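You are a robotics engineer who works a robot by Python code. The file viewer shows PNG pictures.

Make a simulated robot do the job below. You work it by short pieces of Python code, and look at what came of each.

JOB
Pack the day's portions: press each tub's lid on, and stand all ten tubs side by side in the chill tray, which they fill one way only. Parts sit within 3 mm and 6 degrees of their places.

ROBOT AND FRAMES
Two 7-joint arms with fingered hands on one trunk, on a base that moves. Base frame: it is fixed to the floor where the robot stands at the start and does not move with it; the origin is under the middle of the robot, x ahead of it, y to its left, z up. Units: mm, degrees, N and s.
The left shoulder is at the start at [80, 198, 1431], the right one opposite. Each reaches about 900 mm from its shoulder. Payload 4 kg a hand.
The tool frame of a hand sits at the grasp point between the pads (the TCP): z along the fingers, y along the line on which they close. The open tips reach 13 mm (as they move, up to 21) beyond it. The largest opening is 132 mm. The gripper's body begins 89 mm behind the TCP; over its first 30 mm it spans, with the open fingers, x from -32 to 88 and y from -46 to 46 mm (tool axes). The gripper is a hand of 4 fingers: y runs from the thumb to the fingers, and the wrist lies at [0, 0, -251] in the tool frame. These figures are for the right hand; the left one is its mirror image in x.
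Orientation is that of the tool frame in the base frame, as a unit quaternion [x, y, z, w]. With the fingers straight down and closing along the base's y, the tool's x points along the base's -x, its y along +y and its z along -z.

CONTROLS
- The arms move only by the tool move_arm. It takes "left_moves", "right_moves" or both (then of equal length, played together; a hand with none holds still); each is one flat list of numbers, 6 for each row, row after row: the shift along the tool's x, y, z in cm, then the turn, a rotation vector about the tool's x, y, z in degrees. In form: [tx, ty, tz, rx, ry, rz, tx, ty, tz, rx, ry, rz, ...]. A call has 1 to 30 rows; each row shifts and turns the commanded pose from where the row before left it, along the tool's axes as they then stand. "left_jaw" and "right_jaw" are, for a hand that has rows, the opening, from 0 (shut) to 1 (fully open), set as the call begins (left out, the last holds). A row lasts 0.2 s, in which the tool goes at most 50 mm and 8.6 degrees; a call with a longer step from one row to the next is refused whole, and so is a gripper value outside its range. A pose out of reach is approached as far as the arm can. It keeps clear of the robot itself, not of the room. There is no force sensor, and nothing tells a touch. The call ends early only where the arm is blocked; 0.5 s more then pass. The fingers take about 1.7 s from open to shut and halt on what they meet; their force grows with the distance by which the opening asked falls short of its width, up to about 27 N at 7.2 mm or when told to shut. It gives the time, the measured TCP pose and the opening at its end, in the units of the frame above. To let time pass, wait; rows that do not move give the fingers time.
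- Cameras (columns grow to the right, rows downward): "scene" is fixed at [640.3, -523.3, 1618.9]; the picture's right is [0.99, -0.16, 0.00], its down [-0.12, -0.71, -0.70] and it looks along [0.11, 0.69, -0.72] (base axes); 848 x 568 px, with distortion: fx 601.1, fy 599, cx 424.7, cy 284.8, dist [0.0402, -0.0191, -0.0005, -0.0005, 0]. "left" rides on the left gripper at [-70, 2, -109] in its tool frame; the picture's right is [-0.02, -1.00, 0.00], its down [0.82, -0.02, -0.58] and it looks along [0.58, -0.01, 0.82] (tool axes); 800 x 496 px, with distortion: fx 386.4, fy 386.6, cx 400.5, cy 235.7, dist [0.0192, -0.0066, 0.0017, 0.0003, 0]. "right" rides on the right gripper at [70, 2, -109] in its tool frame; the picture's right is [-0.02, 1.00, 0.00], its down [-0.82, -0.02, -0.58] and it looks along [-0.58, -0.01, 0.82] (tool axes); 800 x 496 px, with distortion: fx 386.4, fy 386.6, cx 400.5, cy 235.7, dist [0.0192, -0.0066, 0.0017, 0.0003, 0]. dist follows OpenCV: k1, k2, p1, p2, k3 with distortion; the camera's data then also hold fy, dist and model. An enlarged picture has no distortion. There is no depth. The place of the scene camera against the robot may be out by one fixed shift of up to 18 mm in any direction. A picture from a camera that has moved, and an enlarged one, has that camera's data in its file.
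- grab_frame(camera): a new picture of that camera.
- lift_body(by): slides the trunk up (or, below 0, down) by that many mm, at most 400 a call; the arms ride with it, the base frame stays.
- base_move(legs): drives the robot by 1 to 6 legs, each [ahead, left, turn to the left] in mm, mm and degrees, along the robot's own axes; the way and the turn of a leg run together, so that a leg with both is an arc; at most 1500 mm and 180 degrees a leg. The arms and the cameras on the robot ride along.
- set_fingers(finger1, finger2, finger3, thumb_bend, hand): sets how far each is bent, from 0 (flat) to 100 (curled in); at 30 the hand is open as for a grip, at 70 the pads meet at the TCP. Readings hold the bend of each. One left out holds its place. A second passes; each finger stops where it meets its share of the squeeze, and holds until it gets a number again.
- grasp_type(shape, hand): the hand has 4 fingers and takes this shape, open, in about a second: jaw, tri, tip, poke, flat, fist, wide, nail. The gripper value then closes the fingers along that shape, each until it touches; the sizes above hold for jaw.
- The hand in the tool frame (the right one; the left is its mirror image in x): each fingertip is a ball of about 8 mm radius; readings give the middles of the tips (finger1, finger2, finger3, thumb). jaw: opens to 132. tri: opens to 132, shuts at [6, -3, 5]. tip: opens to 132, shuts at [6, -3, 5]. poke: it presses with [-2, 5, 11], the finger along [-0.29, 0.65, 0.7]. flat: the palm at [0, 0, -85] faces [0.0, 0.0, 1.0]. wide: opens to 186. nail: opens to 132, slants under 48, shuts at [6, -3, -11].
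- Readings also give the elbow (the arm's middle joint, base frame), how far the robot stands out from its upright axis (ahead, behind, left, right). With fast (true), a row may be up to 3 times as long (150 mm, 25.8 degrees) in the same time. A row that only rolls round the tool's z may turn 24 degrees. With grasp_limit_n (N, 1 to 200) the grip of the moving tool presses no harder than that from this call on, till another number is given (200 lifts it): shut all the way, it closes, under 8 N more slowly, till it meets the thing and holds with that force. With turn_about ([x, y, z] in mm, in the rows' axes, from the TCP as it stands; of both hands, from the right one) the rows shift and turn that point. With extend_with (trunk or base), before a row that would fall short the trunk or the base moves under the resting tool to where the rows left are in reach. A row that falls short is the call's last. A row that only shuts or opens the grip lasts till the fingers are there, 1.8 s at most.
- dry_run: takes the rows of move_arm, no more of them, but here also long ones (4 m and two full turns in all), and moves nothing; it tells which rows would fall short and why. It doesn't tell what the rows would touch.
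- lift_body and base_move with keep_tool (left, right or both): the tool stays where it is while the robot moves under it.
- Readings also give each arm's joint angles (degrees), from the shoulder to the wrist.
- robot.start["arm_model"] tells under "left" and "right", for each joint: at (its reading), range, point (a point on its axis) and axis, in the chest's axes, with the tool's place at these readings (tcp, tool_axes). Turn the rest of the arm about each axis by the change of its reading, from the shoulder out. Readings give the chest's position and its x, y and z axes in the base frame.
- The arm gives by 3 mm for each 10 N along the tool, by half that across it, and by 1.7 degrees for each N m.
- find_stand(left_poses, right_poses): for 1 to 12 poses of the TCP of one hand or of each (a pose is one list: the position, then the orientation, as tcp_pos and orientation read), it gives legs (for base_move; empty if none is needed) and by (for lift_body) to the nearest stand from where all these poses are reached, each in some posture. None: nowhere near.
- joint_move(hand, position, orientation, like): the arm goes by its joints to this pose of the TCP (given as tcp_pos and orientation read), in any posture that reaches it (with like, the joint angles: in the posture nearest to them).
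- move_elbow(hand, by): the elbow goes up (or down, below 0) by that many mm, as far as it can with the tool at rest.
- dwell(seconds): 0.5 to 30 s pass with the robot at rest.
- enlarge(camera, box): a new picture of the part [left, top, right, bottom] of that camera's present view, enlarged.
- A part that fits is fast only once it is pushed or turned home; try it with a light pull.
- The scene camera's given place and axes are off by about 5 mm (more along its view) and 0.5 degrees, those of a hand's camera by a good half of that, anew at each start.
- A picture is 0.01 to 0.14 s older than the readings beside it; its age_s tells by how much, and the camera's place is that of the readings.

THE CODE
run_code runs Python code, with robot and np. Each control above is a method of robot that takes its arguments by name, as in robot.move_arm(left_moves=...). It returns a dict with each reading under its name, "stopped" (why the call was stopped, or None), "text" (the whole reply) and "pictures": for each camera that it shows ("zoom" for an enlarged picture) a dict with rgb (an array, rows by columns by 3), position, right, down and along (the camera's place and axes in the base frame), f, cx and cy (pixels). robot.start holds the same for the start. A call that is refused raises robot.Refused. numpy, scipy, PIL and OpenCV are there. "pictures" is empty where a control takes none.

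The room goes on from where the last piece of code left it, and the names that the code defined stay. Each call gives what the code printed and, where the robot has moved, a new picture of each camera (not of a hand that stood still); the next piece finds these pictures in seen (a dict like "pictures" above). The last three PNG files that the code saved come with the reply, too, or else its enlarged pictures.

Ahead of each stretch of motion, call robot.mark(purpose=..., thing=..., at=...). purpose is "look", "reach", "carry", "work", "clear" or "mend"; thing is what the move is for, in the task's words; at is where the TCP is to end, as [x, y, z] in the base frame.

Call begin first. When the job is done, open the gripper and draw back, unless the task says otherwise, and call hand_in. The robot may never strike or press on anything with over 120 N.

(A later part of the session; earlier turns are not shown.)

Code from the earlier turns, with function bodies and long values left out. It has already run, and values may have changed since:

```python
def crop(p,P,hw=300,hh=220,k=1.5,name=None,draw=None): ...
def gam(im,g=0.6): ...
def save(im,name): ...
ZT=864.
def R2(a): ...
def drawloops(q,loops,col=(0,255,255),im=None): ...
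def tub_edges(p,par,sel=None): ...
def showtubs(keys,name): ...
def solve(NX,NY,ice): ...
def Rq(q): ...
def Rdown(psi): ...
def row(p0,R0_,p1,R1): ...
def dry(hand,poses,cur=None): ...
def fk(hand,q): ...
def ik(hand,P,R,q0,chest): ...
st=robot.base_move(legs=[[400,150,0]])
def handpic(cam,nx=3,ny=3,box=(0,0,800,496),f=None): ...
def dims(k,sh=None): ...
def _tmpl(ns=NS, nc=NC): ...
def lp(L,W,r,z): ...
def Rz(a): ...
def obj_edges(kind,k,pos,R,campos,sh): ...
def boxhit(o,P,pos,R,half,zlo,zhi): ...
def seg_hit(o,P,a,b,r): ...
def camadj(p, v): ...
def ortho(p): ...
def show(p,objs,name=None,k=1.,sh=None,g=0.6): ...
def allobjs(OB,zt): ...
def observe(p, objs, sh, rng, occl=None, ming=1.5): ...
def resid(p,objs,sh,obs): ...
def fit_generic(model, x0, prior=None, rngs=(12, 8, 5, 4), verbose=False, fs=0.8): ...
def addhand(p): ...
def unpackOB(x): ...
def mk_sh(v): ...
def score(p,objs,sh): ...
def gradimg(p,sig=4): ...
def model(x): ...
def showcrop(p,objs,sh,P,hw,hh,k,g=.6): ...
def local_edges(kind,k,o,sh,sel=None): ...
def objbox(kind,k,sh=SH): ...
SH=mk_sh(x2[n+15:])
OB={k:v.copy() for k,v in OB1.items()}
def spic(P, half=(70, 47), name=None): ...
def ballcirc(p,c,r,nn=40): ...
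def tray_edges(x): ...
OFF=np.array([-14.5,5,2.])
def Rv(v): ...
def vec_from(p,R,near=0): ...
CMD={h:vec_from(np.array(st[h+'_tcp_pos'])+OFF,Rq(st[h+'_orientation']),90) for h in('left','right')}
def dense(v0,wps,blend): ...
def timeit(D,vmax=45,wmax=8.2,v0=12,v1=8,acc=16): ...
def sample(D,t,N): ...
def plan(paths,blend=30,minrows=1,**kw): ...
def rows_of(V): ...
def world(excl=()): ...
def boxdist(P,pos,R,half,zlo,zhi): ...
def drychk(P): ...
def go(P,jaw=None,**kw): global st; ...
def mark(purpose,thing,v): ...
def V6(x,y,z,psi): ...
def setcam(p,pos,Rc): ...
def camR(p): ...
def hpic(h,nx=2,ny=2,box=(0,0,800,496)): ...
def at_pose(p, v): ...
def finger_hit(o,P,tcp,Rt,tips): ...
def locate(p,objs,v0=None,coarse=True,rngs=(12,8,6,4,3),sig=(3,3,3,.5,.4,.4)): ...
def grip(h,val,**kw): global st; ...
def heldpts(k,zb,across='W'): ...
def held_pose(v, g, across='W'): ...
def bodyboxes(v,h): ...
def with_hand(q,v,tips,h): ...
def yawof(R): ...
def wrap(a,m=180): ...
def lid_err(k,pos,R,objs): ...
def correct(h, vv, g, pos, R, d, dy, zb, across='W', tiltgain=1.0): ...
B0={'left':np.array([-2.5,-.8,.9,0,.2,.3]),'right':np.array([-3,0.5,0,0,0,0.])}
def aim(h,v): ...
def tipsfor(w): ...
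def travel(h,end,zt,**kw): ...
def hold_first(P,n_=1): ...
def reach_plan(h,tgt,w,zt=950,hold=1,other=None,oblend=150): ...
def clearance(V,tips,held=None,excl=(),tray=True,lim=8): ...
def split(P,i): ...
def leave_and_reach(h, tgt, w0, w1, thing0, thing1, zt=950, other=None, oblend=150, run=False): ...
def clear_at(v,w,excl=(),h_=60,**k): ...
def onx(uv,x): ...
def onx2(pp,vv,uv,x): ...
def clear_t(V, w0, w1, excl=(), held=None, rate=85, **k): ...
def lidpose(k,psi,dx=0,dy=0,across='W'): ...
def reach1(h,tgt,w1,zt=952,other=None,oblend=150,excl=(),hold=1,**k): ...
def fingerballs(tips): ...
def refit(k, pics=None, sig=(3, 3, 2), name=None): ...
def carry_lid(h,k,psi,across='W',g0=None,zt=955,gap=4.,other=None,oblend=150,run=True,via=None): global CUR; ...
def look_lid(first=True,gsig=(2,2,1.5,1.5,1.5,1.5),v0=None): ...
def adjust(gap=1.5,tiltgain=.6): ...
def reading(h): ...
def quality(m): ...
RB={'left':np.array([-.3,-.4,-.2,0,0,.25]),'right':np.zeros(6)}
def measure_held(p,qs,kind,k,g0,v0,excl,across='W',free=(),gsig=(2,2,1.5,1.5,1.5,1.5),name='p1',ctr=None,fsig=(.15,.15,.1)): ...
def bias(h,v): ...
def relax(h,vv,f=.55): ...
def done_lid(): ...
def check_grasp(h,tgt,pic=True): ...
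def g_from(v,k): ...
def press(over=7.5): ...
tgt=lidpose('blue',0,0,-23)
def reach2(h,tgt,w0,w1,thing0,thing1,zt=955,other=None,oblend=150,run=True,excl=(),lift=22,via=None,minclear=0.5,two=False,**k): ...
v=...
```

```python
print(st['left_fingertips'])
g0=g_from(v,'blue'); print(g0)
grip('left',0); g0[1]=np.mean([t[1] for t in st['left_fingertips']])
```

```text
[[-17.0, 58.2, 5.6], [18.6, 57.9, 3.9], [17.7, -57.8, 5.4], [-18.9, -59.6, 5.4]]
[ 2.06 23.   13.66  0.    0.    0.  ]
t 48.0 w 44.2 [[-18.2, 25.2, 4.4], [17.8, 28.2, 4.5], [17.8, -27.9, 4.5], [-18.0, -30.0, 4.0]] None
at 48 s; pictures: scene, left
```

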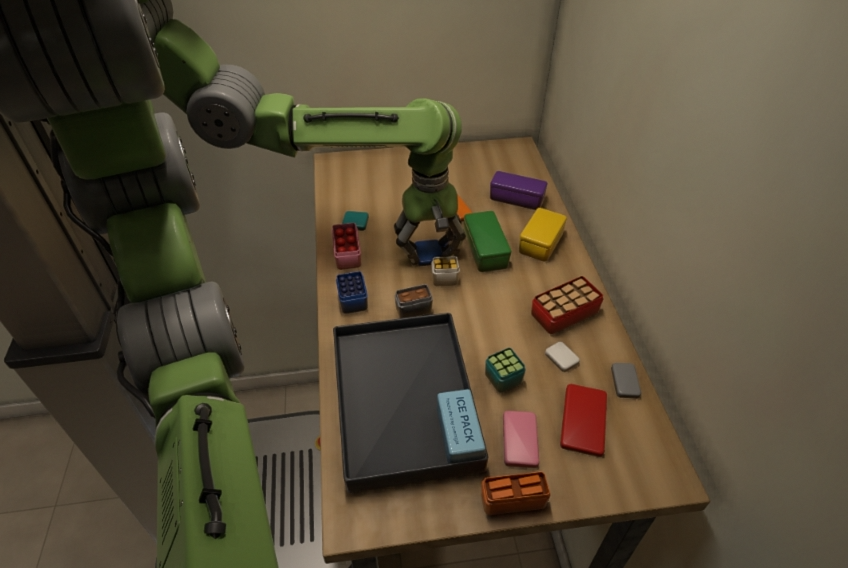

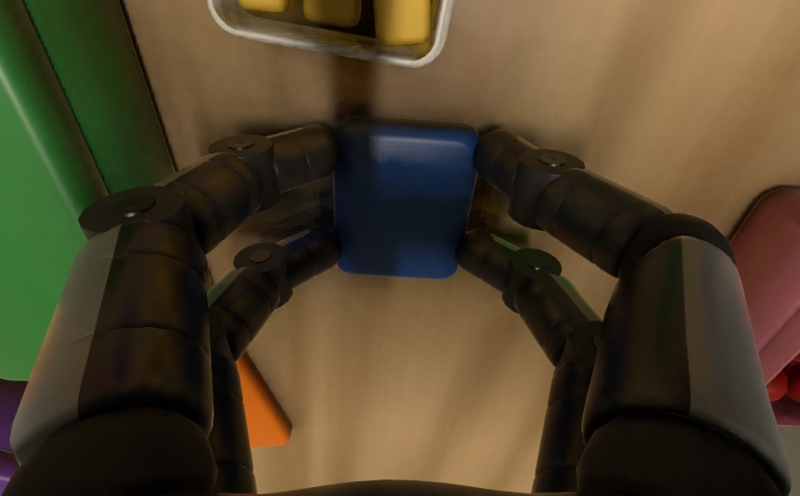

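```python
def inhand(h,kind,k,g0,across='W',excl=None,search=True,gsig=(3,2,1,1,1,3)):
    p=hpic(h); v=reading(h)+RB[h]; q=at_pose(p,v); best=[]; sig=np.array(gsig,float)
    for dx in((-3,0,3) if search else (0,)):
        for dr in((-4,0,4) if search else (0,)):
            mo=lambda x:[(q,[(kind,k,*held_pose(v,g0+x,across))],SH,[])]
            x,sd,e=fit_generic(mo,[dx,0,0,0,0,dr],prior=lambda x:x/sig,rngs=(12,8,6,4,3)); best.append((quality(mo(x))-((x/sig)**2).sum()*.5,x,e))
    _,x,e=max(best,key=lambda b:b[0]); print('in hand',(g0+x).round(2),e)
    save(show(q,mo(x)[0][1])[:700,400:1200],'p3'); return g0+x
def carry_lid(h,k,psi,across='W',g0=None,zt=955,gap=4.,other=None,oblend=150,run=True,via=None):
    global CUR
    g0=np.array([0,0,12.8,0,0,0.]) if g0 is None else np.array(g0,float)
    t=OB['tub',k]; psi=psi+wrap(t[2]+(90 if across=='W' else 0)-psi,90 if k=='teal' else 180)+g0[5]
    tg=V6(t[0],t[1],ZT+SH['H']+gap,psi); tg[:3]-=Rv(tg)@g0[:3]; end=aim(h,tg)
    wps,bl=travel(h,end,zt)
    if via is not None: wps.insert(1,via); bl.insert(1,(120,120))
    paths={h:wps}; blends={h:bl}
    if other: paths.update(other); blends.update({o:oblend for o in other})
    P=plan(paths,blend=blends,v0=8,v1=5); b=np.linspace(bias(h,CMD[h]),bias(h,tg),len(P[h]))*[1,1,1,0,0,0]
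    hp=heldpts(k,0,across)+g0[:3]; dr=drychk(P); cl=clearance(P[h]+b,st[h+'_fingertips'],hp,excl=[('lid',k)])
    print(len(P[h])-1,'rows;',dr,cl); CUR=dict(h=h,k=k,across=across,g=g0)
    if not run or 'every row' not in dr or min(list(cl.values())+[9])<0.5: return False
    mark('carry',k+' lid',end); return go(P)
g0=inhand('left','held','blue',g0)
if carry_lid('left','blue',0,'W',g0=g0,zt=958): look_lid()
```

```text
in hand [ 2.56 -1.18 11.64  0.26 -0.31  2.87] (33, 0.36, 1.0)
9 rows; every row is in reach {('f', ('tub', 'blue')): 2.2, ('h', ('tub', 'blue')): 2.4}
left 9 rows t 50.2 cmd [637.5 180.9 919.4   6.5] meas-cmd [-2.58 -0.1   0.98 -0.18  0.16  0.01] w 44.1
["left joints allow a turn about the tool's z of: [270.0, -90.0]"]
scores [(141, 0.0), (141, 0.0), (141, 0.2), (140, 0.0), (140, 0.0), (140, 0.0), (133, 0.2), (97, 2.6)]
hand-cmd [-0.96  0.64  1.53 -0.07  0.11  0.27] hand-read [ 1.63  0.74  0.56  0.11 -0.05  0.26] g [ 3.06 -1.08 12.35 -0.41  0.95  2.59] free [ 0.04 -0.06  0.01] (307, 0.22, 0.99) sd [0.08 0.11 0.15]
to go: xy [-1.26 -2.  ] lid bottom over table 44.61 yaw -0.27 tilt [-0.31 -1.03]
at 50 s; pictures: scene, left, p3.png, p1.png, p2.png
```

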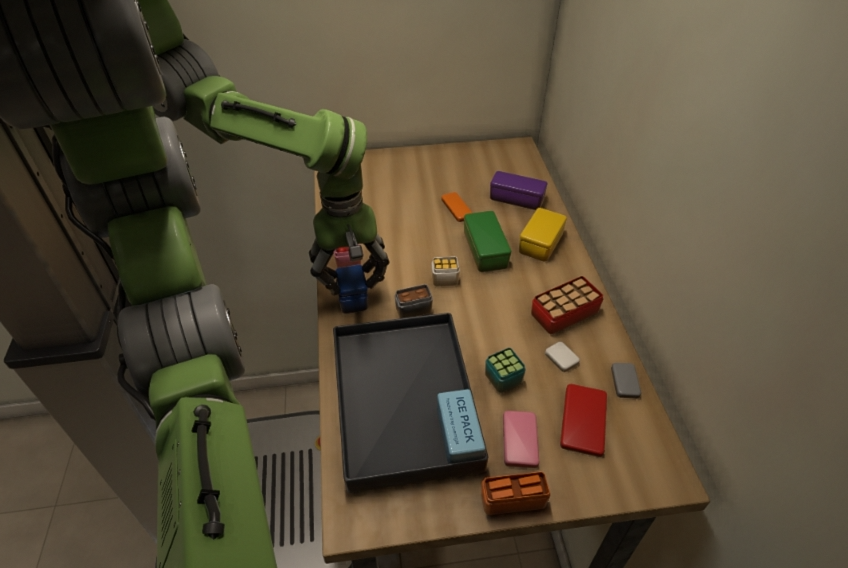

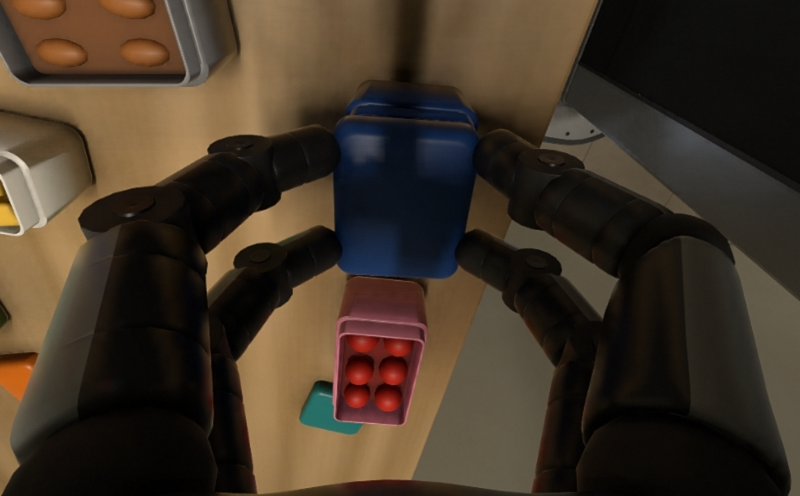

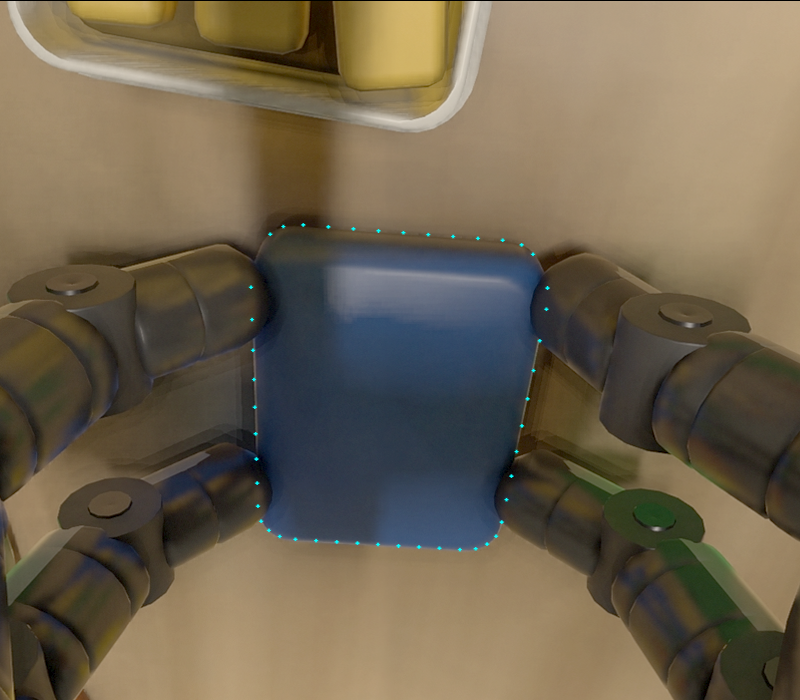

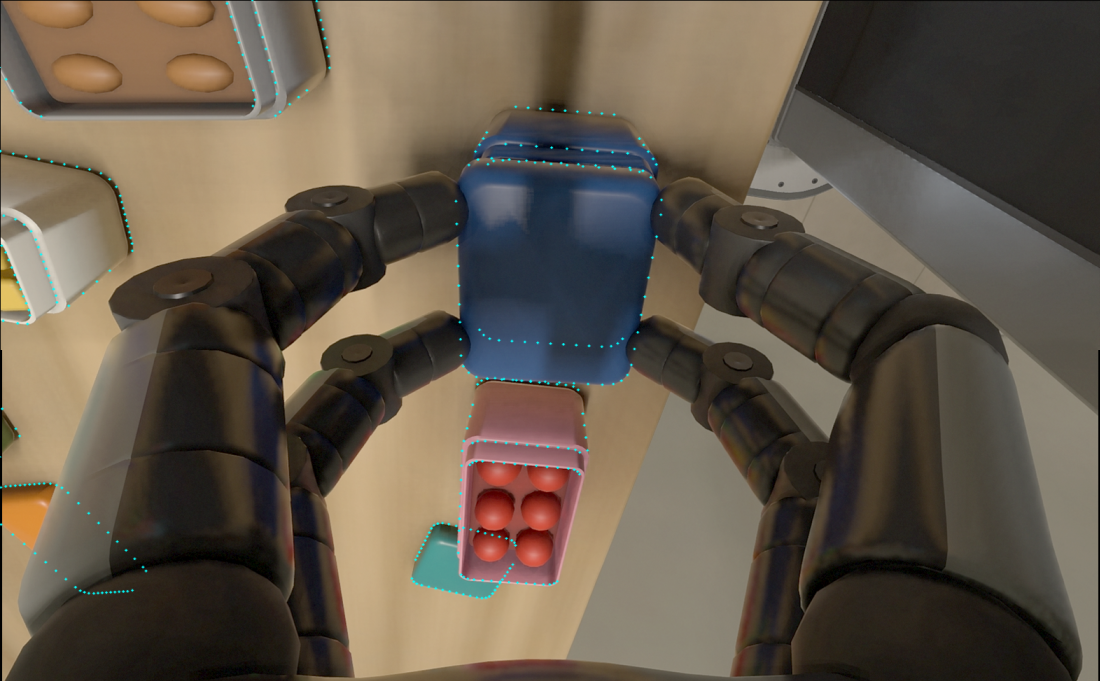

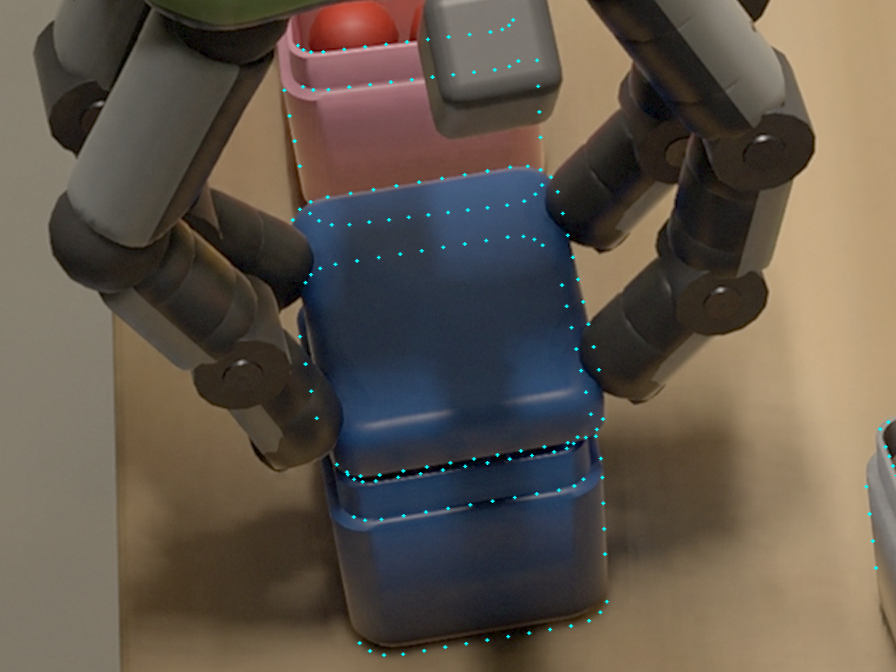

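```python
press()
```

```text
step [ -0.91  -1.54 -18.19  -0.27  -0.41   0.12]
left 9 rows t 52.4 cmd [636.6 179.4 907.2   6.2] meas-cmd [-1.87  0.44  3.87  0.25  0.07  0.03] w 44.2
["left joints allow a turn about the tool's z of: [270.0, -90.0]"]
scores [(122, 0.0), (122, 0.1), (121, 0.1), (121, 0.0), (121, 0.1), (121, 0.0), (121, 0.0), (121, 0.1)]
hand-cmd [-2.07 -0.08  3.02  0.15 -0.15  0.21] hand-read [-0.2  -0.51 -0.84 -0.1  -0.22  0.19] g [ 3.36 -0.97 12.32 -0.21  0.53  2.53] free [0.1  0.12 0.01] (271, 0.23, 0.97) sd [0.12 0.14 0.16]
to go: xy [0.76 0.27] lid bottom over table 33.91 yaw -0.27 tilt [-0.08  0.07]
at 52 s; pictures: scene, left, p1.png, p2.png
```

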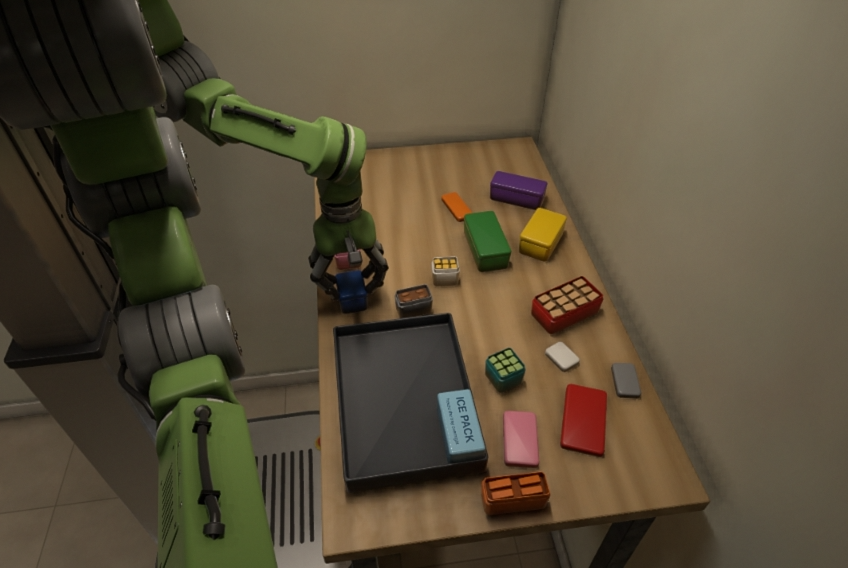

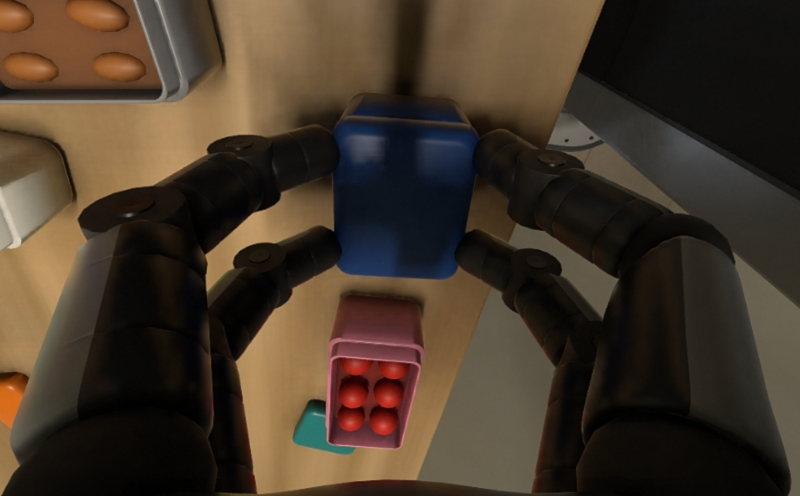

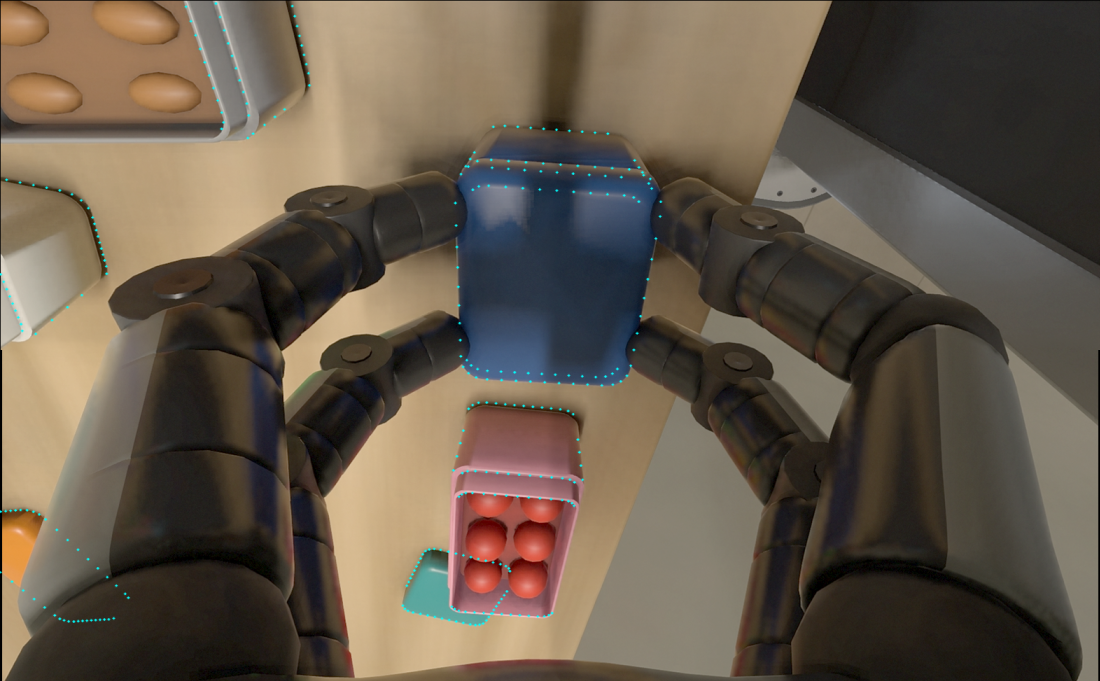

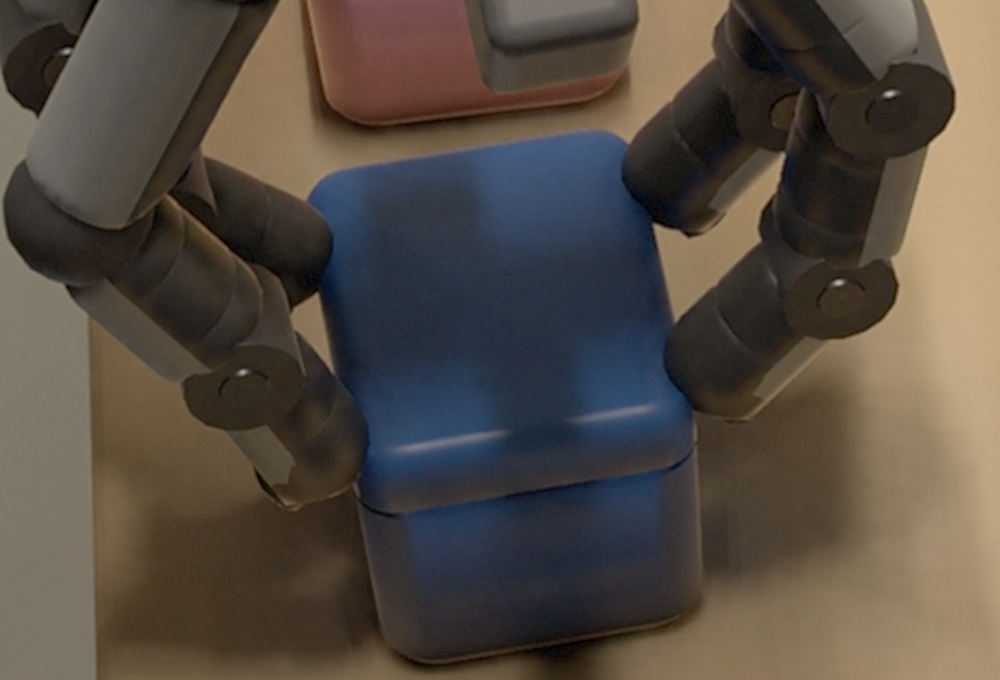

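```python
done_lid()
tgt=lidpose('teal',-15)
if reach2('left',tgt,58,58,'blue tub','teal lid',zt=950):
    refit('blue'); v=check_grasp('left',tgt)
```

```text
11 rows; every row is in reach {('f', ('closed', 'blue')): 3.4, ('f', ('lid', 'teal')): 5.5}
STOPPED time_s: 56.0
left_tcp_pos: [660.0, 318.8, 949.1]
left_orientation: [0.756, 0.654, -0.005, 0.008]
left_gripper_width: 57.7
left_shape: jaw
left_bend: [52.0, 52.0, 53.0, 52.0]
left_fingertips: [[-17.6, 36.7, 5.4], [18.6, 36.9, 5.3], [18.1, -35.8, 5.0], [-17.9, -37.0, 5.3]]
left_joint angles: [-5.5, -61.5, 60.7, 105.6, 49.2, -131.8, 46.3]
left_elbow: [356.4, 355.9, 1159.3]
right_tcp_pos: [559.2, -423.5, 988.2]
right_orientation: [0.501, 0.865, 0.0, 0.0]
right_gripper_width: 132.0
right_shape: jaw
right_bend: [30.0, 30.0, 30.0, 30.0]
right_fingertips: [[17.8, 73.8, 4.8], [-18.2, 74.4, 5.2], [-17.4, -73.6, 4.5], [18.5, -73.6, 5.0]]
right_joint angles: [75.4, -21.2, 67.7, 65.2, 58.3, -145.6, -47.5]
right_elbow: [486.9, -134.6, 1158.2]
left joints allow a turn about the tool's z of: [240.0, -120.0]
trunk travel left (down, up): [-816.0, 24.0]
robot x, y, heading: [386.8, 145.3, -0.5]
stands out: [342.0, 275.0, 275.0, 634.0]
chest position: [387.5, 146.1, 1406.5]
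chest axes: [[1.0, -0.0096, -0.0003], [0.0096, 1.0, 0.0006], [0.0003, -0.0006, 1.0]]
stopped in row 8 (left hand): the arm was blocked (arm near the robot's body); the commanded pose is now the measured one
at 56 s; pictures: scene, left
```

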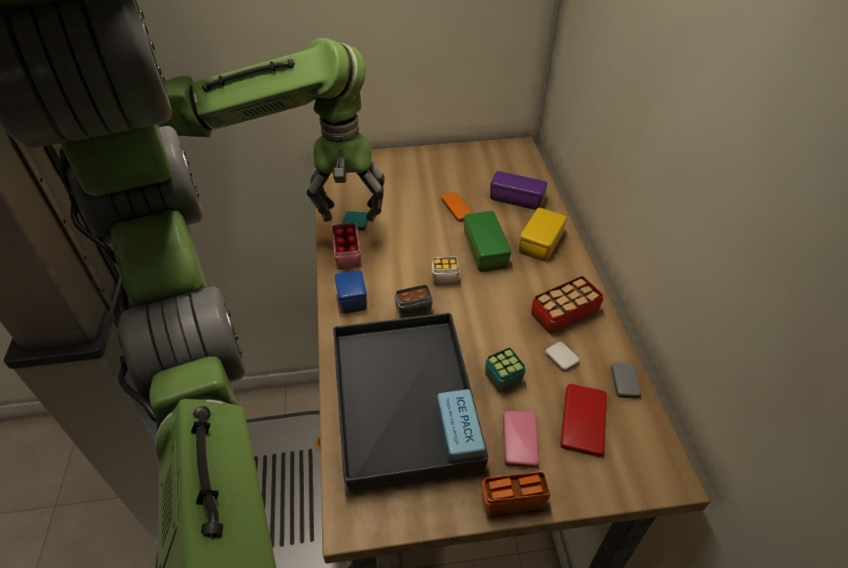

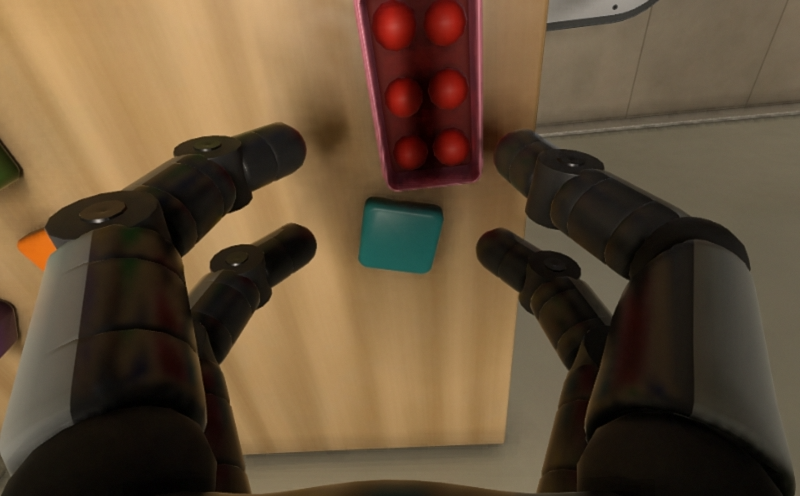

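```python
CMD['left']=reading('left')-bias('left',reading('left')); 
p=hpic('left'); v,sd,e=locate(p,world(),reading('left')+RB['left'],coarse=False,sig=(1.5,1.5,1.5,.3,.3,.3)); print(v,v-reading('left'),e)
CMD['left']=v-bias('left',v); print(CMD['left'])
refit('blue')
end=aim('left',tgt); ov=end.copy(); ov[2]=935
P=plan({'left':[ov,end]},blend=[(40,20)],v0=10,v1=5); print(len(P['left']),drychk(P),clearance(P['left']+bias('left',tgt),tipsfor(58)))
for dy in(20,40,60,90):
    e2=end+[0,dy,0,0,0,0]; print(dy,drychk(plan({'left':[ov+[0,dy,0,0,0,0],e2]},blend=[(40,20)])))
ch=np.array(st['chest position'])+OFF
for P_ in(v,tgt):
    q_,e_=ik('left',P_[:3],Rv(P_),st['left_joint angles'],ch); print(q_.round(),(fk('left',q_)[2]).round()[2:4])
```

```text
[646.41 323.87 952.15  -8.37  -1.38   0.07] [ 0.91  0.07  1.05 -0.1  -0.32  0.23] (64, 0.19, 1.0)
[648.39 324.56 950.72  -8.31  -1.44  -0.19]
refit blue [-0.82  0.45  0.3 ] [0.07 0.1  0.22] (60, 0.23, 1.0)
7 every row is in reach {('f', ('lid', 'teal')): 5.6}
20 every row is in reach
40 every row is in reach
60 every row is in reach
90 every row is in reach
[  -5.  -61.   61.  104.   50. -133.   46.] [[ -67.  211.  -82.]
 [ -29.  207. -250.]]
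[  12.  -50.   47.   99.   40. -119.   13.] [[ -47.  171. -109.]
 [ -19.  177. -278.]]
at 56 s; pictures: scene, 237_zoom.png, 238_zoom.png, 239_zoom.png
```

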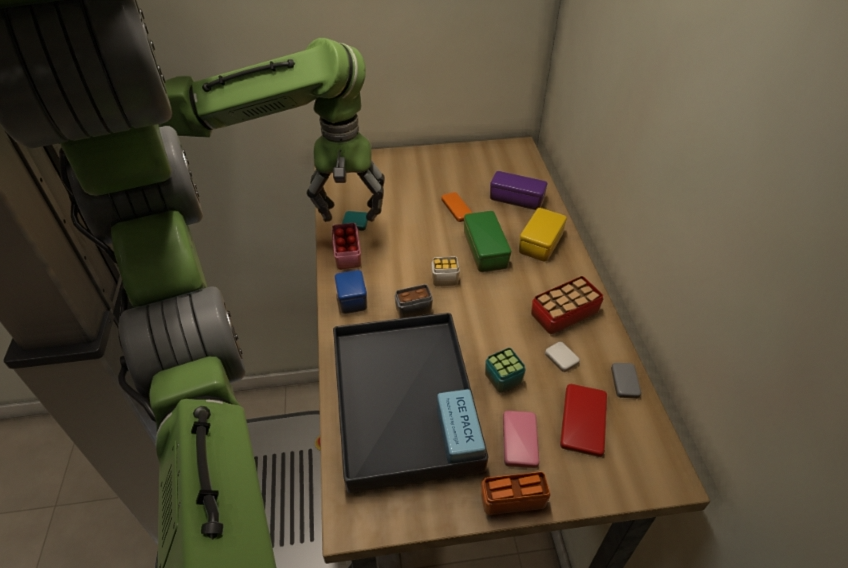

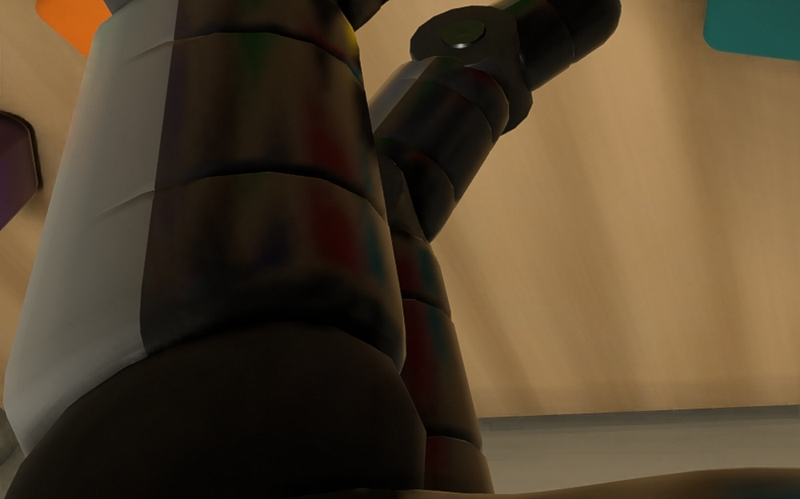

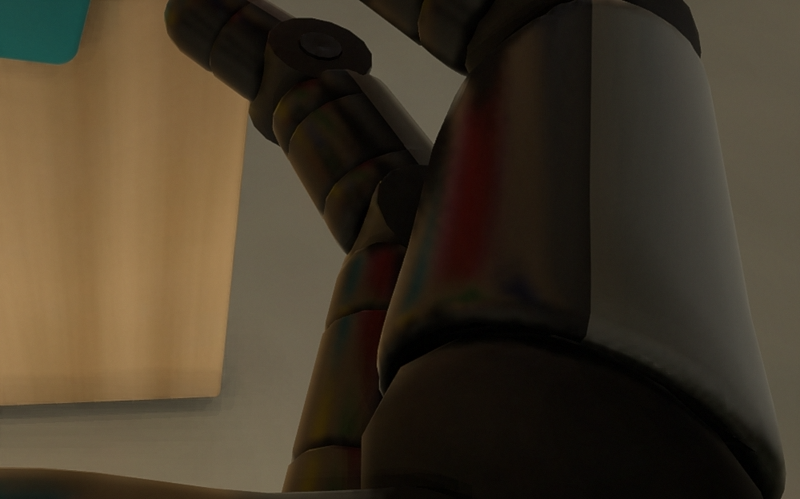

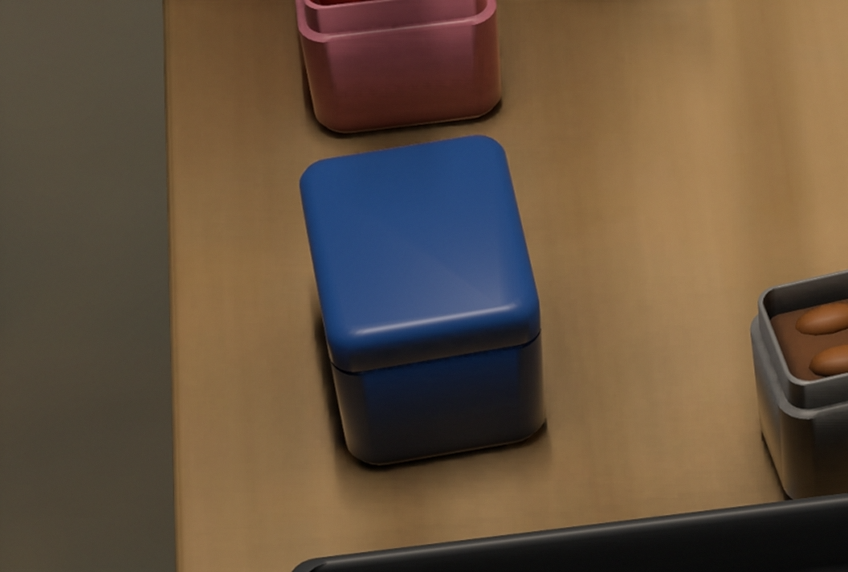

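```python
BC=np.array([386.8,145.3])+OFF[:2]
def asnow(v,th,sh=(0,0)):
    # where a pose will lie, against the robot as it stands now, once the base has shifted by sh and turned by th
    w=np.array(v,float); w[:2]=BC+R2(-th)@(w[:2]-BC-np.array(sh)); w[3]-=th; return w
def dry2(pl,pr):
    a={}
    for h,ps in(('left',pl),('right',pr)):
        if ps: a[h+'_moves']=rows_of(np.array([CMD[h]]+ps))
    t=robot.dry_run(**a)['text']; return ' / '.join(l[:150] for l in t.split('\n') if 'fingertips' not in l)
th=20
for park in(V6(590,575,960,20),V6(560,580,960,20),V6(620,570,960,20)):
    pl=[V6(760,340,960,0),asnow(park,th)]
    print(park[:2],asnow(park,th)[:2].round())
    for nm,t in(('teal lid',V6(655,390,877,-15)),('teal lid up',V6(655,390,950,-15)),('pink tub',V6(633,301,950,1)),('orange lid',V6(859,401,877,15))):
        pr=[V6(800,-250,980,30),V6(820,0,980,0),asnow(t+[0,-60,60,0,0,0],th),asnow(t,th)]
        print('  ',nm,dry2(pl+[pl[-1]]*2,pr))
```

```text
[590. 575.] [722. 475.]
   teal lid every row is in reach
   teal lid up every row is in reach
   pink tub every row is in reach
   orange lid every row is in reach
[560. 580.] [696. 490.]
   teal lid every row is in reach
   teal lid up every row is in reach
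   pink tub every row is in reach
   orange lid every row is in reach
[620. 570.] [749. 460.]
   teal lid every row is in reach
   teal lid up every row is in reach
   pink tub every row is in reach
   orange lid every row is in reach
at 56 s; pictures: scene
```

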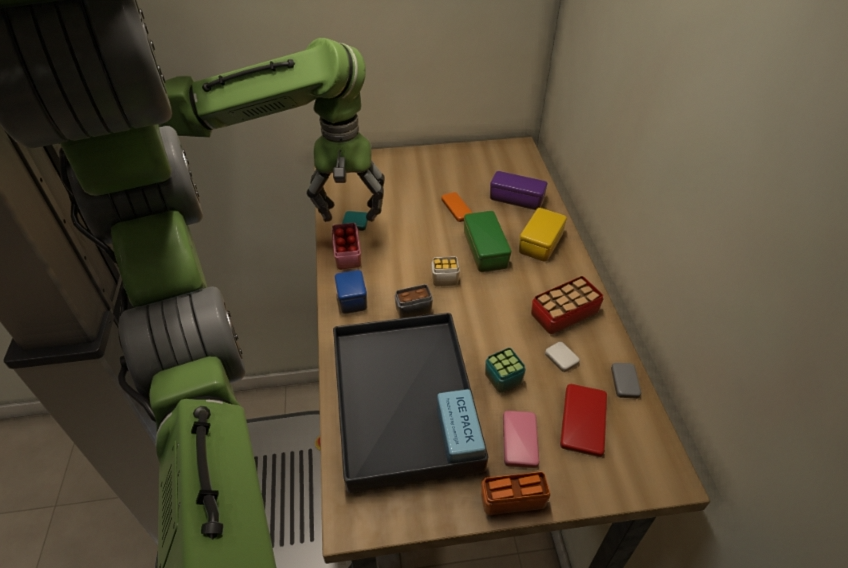

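```python
def base_go(leg,purpose,thing,h_at,**kw):
    global st,BC
    old=np.array(st['robot x, y, heading']); 
    dth=leg[2]; sh=R2(old[2])@np.array(leg[:2],float)
    at=CMD[h_at].copy(); at[:2]=BC+sh+R2(dth)@(at[:2]-BC); mark(purpose,thing,at)
    st=robot.base_move(legs=[[float(x) for x in leg]],**kw); new=np.array(st['robot x, y, heading']); dth=new[2]-old[2]
    print(st['stopped'],old,new,st['chest position'],st['stands out'])
    for h in CMD:
        CMD[h][:2]=new[:2]+OFF[:2]+R2(dth)@(CMD[h][:2]-old[:2]-OFF[:2]); CMD[h][3]+=dth; CMD[h][4:]=R2(dth)@CMD[h][4:]
        print(h,CMD[h].round(1),(reading(h)-CMD[h]).round(2))
    BC=new[:2]+OFF[:2]
base_go([0,0,20],'reach','red lid','right')
p=hpic('left'); v,sd,e=locate(p,world(),reading('left'),coarse=True,sig=(6,6,2,1,.3,.3)); print(v.round(1),v-reading('left'),sd,e)
show(at_pose(p,v),world(),'p1',.7)
```

```text
None [386.8 145.3  -0.5] [387.8 147.2  18.9] [387.8, 146.6, 1406.5] [342.0, 275.0, 275.0, 633.0]
left [575.8 408.3 950.7  11.1  -1.3  -0.7] [-4.74 -2.98  1.68  0.68  0.38  0.08]
right [ 730.3 -326.7  990.    49.4    0.     0. ] [-2.94 -0.21  1.    0.21 -0.11  0.04]
[574.3 404.8 950.1  11.7  -0.9  -0.5] [ 3.17 -0.46 -2.26 -0.05  0.06  0.11] [0.5  0.74 0.76 0.34 0.29 0.28] (33, 0.36, 1.0)
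at 57 s; pictures: scene, right, left, p1.png
```

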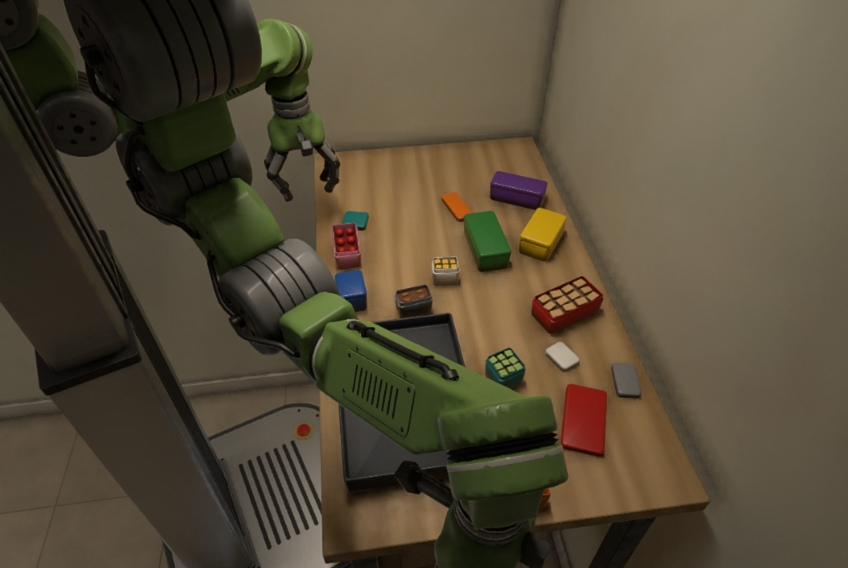

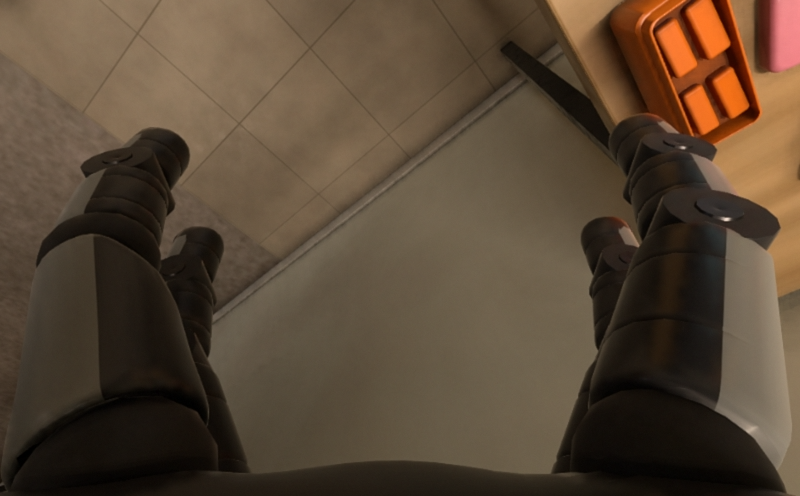

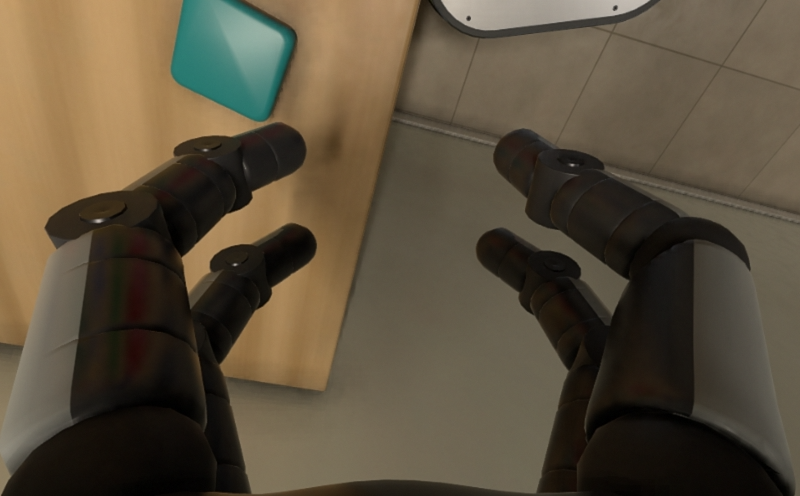

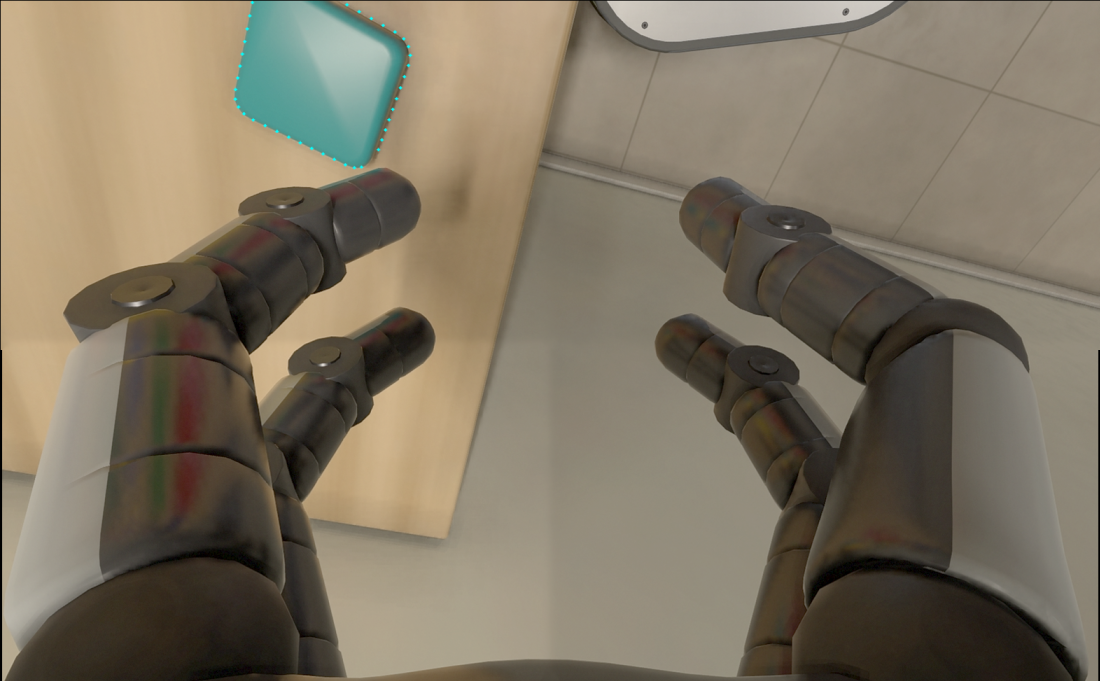

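```python
p=hpic('right'); v_r,sd,e=locate(p,world(),reading('right'),coarse=True,sig=(4,4,2,.5,.3,.3)); print(v_r.round(1),v_r-reading('right'),sd,e)
BD={'left':[],'right':[]}; B0['left']=np.array([-2,-3,1,.5,.2,.2]); B0['right']=np.r_[((v_r-CMD['right'])[:3]+(reading('right')-CMD['right'])[:3])/2,.1,0,0]; print(B0['right'])
tgt=lidpose('red',157); hov=aim('right',tgt)+[0,0,22,0,0,0]; ov=hov.copy(); ov[2]=950
parkl=V6(592,560,960,-45)
P=plan({'right':[ov,hov],'left':[V6(640,470,960,-15),parkl]},blend={'right':[(90,30)],'left':80},v1=6)
print(len(P['right']),drychk(P),clearance(P['right'],tipsfor(132))," ",clearance(P['right'],tipsfor(70)))
ch=np.array(st['chest position'])+OFF
def j3path(h,V):
    hd=st['robot x, y, heading'][2]; q=np.array(st[h+'_joint angles']); out=[]; ch=np.array(st['chest position'])+OFF
    for v in V[::2].tolist()+[V[-1]]:
        v=np.array(v); q,e=ik(h,Rz(-hd)@(v[:3]-ch),Rz(-hd)@Rv(v),q,np.zeros(3)); a=fk(h,q)[2][2]; out.append((int(a[0]),int(a[1]),int(q[6]),int(e)))
    return out
print(j3path('left',P['left'])); print(j3path('right',P['right']))
```

```text
[ 726.7 -327.1  990.4   49.6    0.3    0.1] [-0.67 -0.17 -0.58  0.01  0.36  0.02] [0.49 0.37 0.82 0.15 0.15 0.2 ] (55, 0.3, 1.0)
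[-3.28 -0.29  0.71  0.1   0.    0.  ]
18 every row is in reach {}   {}
[(-67, 207, 45, 0), (-63, 202, 40, 0), (-55, 195, 32, 0), (-45, 187, 21, 0), (-35, 179, 10, 0), (-26, 172, -1, 0), (-18, 165, -11, 0), (-12, 161, -19, 0), (-7, 158, -24, 0), (-6, 158, -25, 0)]
[(62, -140, -46, 0), (57, -140, -52, 0), (51, -144, -60, 0), (48, -151, -69, 0), (48, -162, -79, 0), (53, -173, -89, 0), (62, -185, -100, 0), (76, -196, -113, 0), (85, -202, -122, 0), (86, -202, -124, 0)]
at 57 s; pictures: scene, 266_zoom.png, 267_zoom.png, 268_zoom.png
```

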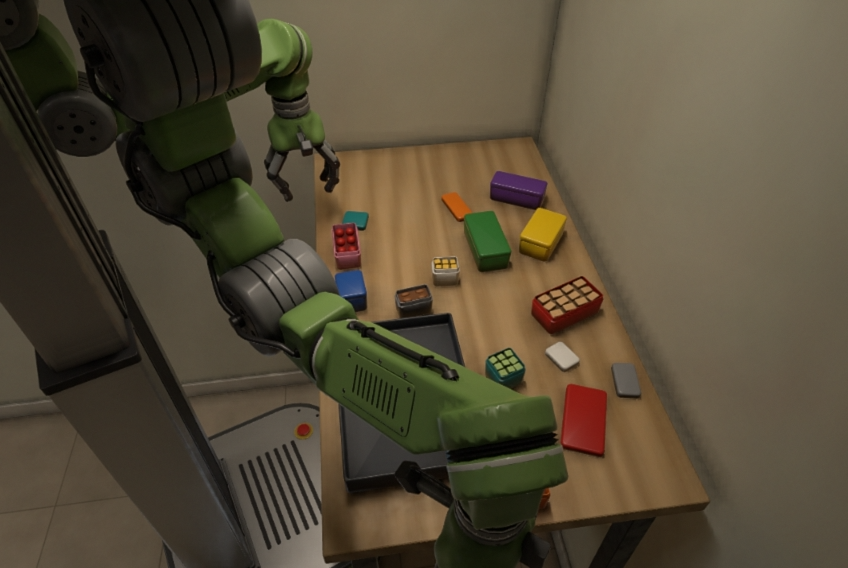

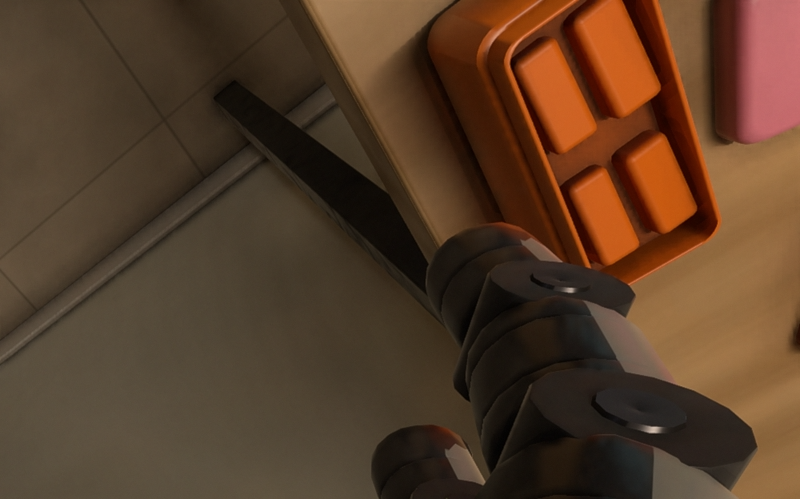

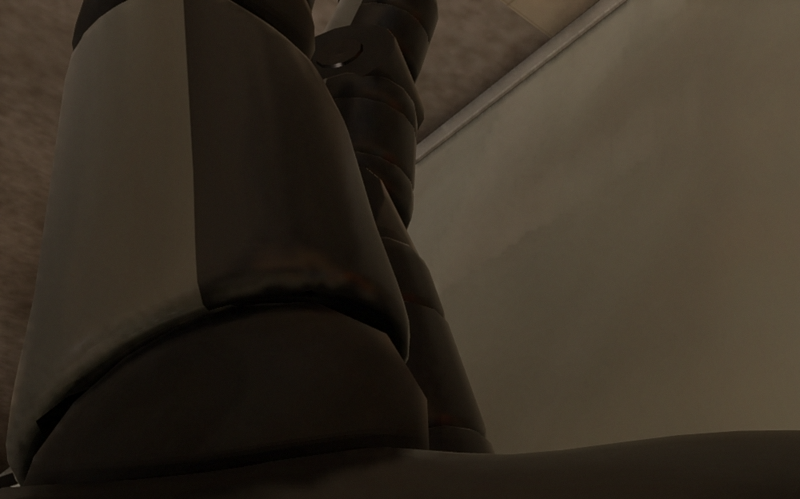

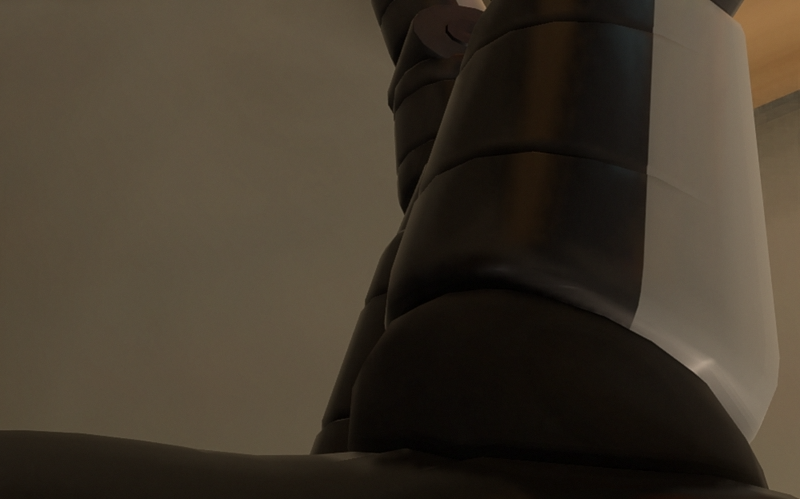

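```python
parkl=V6(600,562,955,-45)
P=plan({'right':[ov,hov],'left':[V6(720,425,955,-10),parkl]},blend={'right':[(90,30)],'left':70},v1=6)
print(len(P['right']),drychk(P)); print(j3path('left',P['left']))
mark('reach','red lid',hov)
if go(P,jaw={'right':70/132}):
    print(st['stands out']); v=check_grasp('right',tgt)
    q=spic(v[:3]-[0,0,10]); im=show(q,world()); save(drawloops(q,[ballcirc(q,v[:3]+Rv(v)@t,8) for t in np.array(st['right_fingertips'])],im=im,col=(255,0,255)),'p2')
```

```text
18 every row is in reach
[(-67, 207, 45, 0), (-59, 209, 44, 0), (-42, 211, 41, 0), (-19, 208, 34, 0), (-11, 200, 21, 0), (-13, 188, 6, 0), (-11, 175, -7, 0), (-7, 167, -18, 0), (-3, 162, -24, 0), (-2, 161, -26, 0)]
right 17 rows t 61.2 cmd [ 943.9 -103.8  898.1  156.9] meas-cmd [-3.66  1.45 -0.59  0.23 -0.06  0.1 ] w 70.4
left 17 rows t 61.2 cmd [600. 562. 955. -45.] meas-cmd [-7.   -4.1   2.1   0.54  0.32  0.13] w 57.7
["left joints allow a turn about the tool's z of: [150.0, -80.0]", "right joints allow a turn about the tool's z of: [310.0, -50.0]"]
[524.0, 275.0, 385.0, 504.0]
hand-cmd [-2.63  1.46 -0.5   0.19  0.06  0.13] hand-read [ 1.03  0.01  0.09 -0.04  0.12  0.04] (183, 0.29, 0.96) off target [ 0.6  1.8 20.8  0.1  0.1  0.1]
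at 61 s; pictures: scene, right, left, p3.png, p2.png
```

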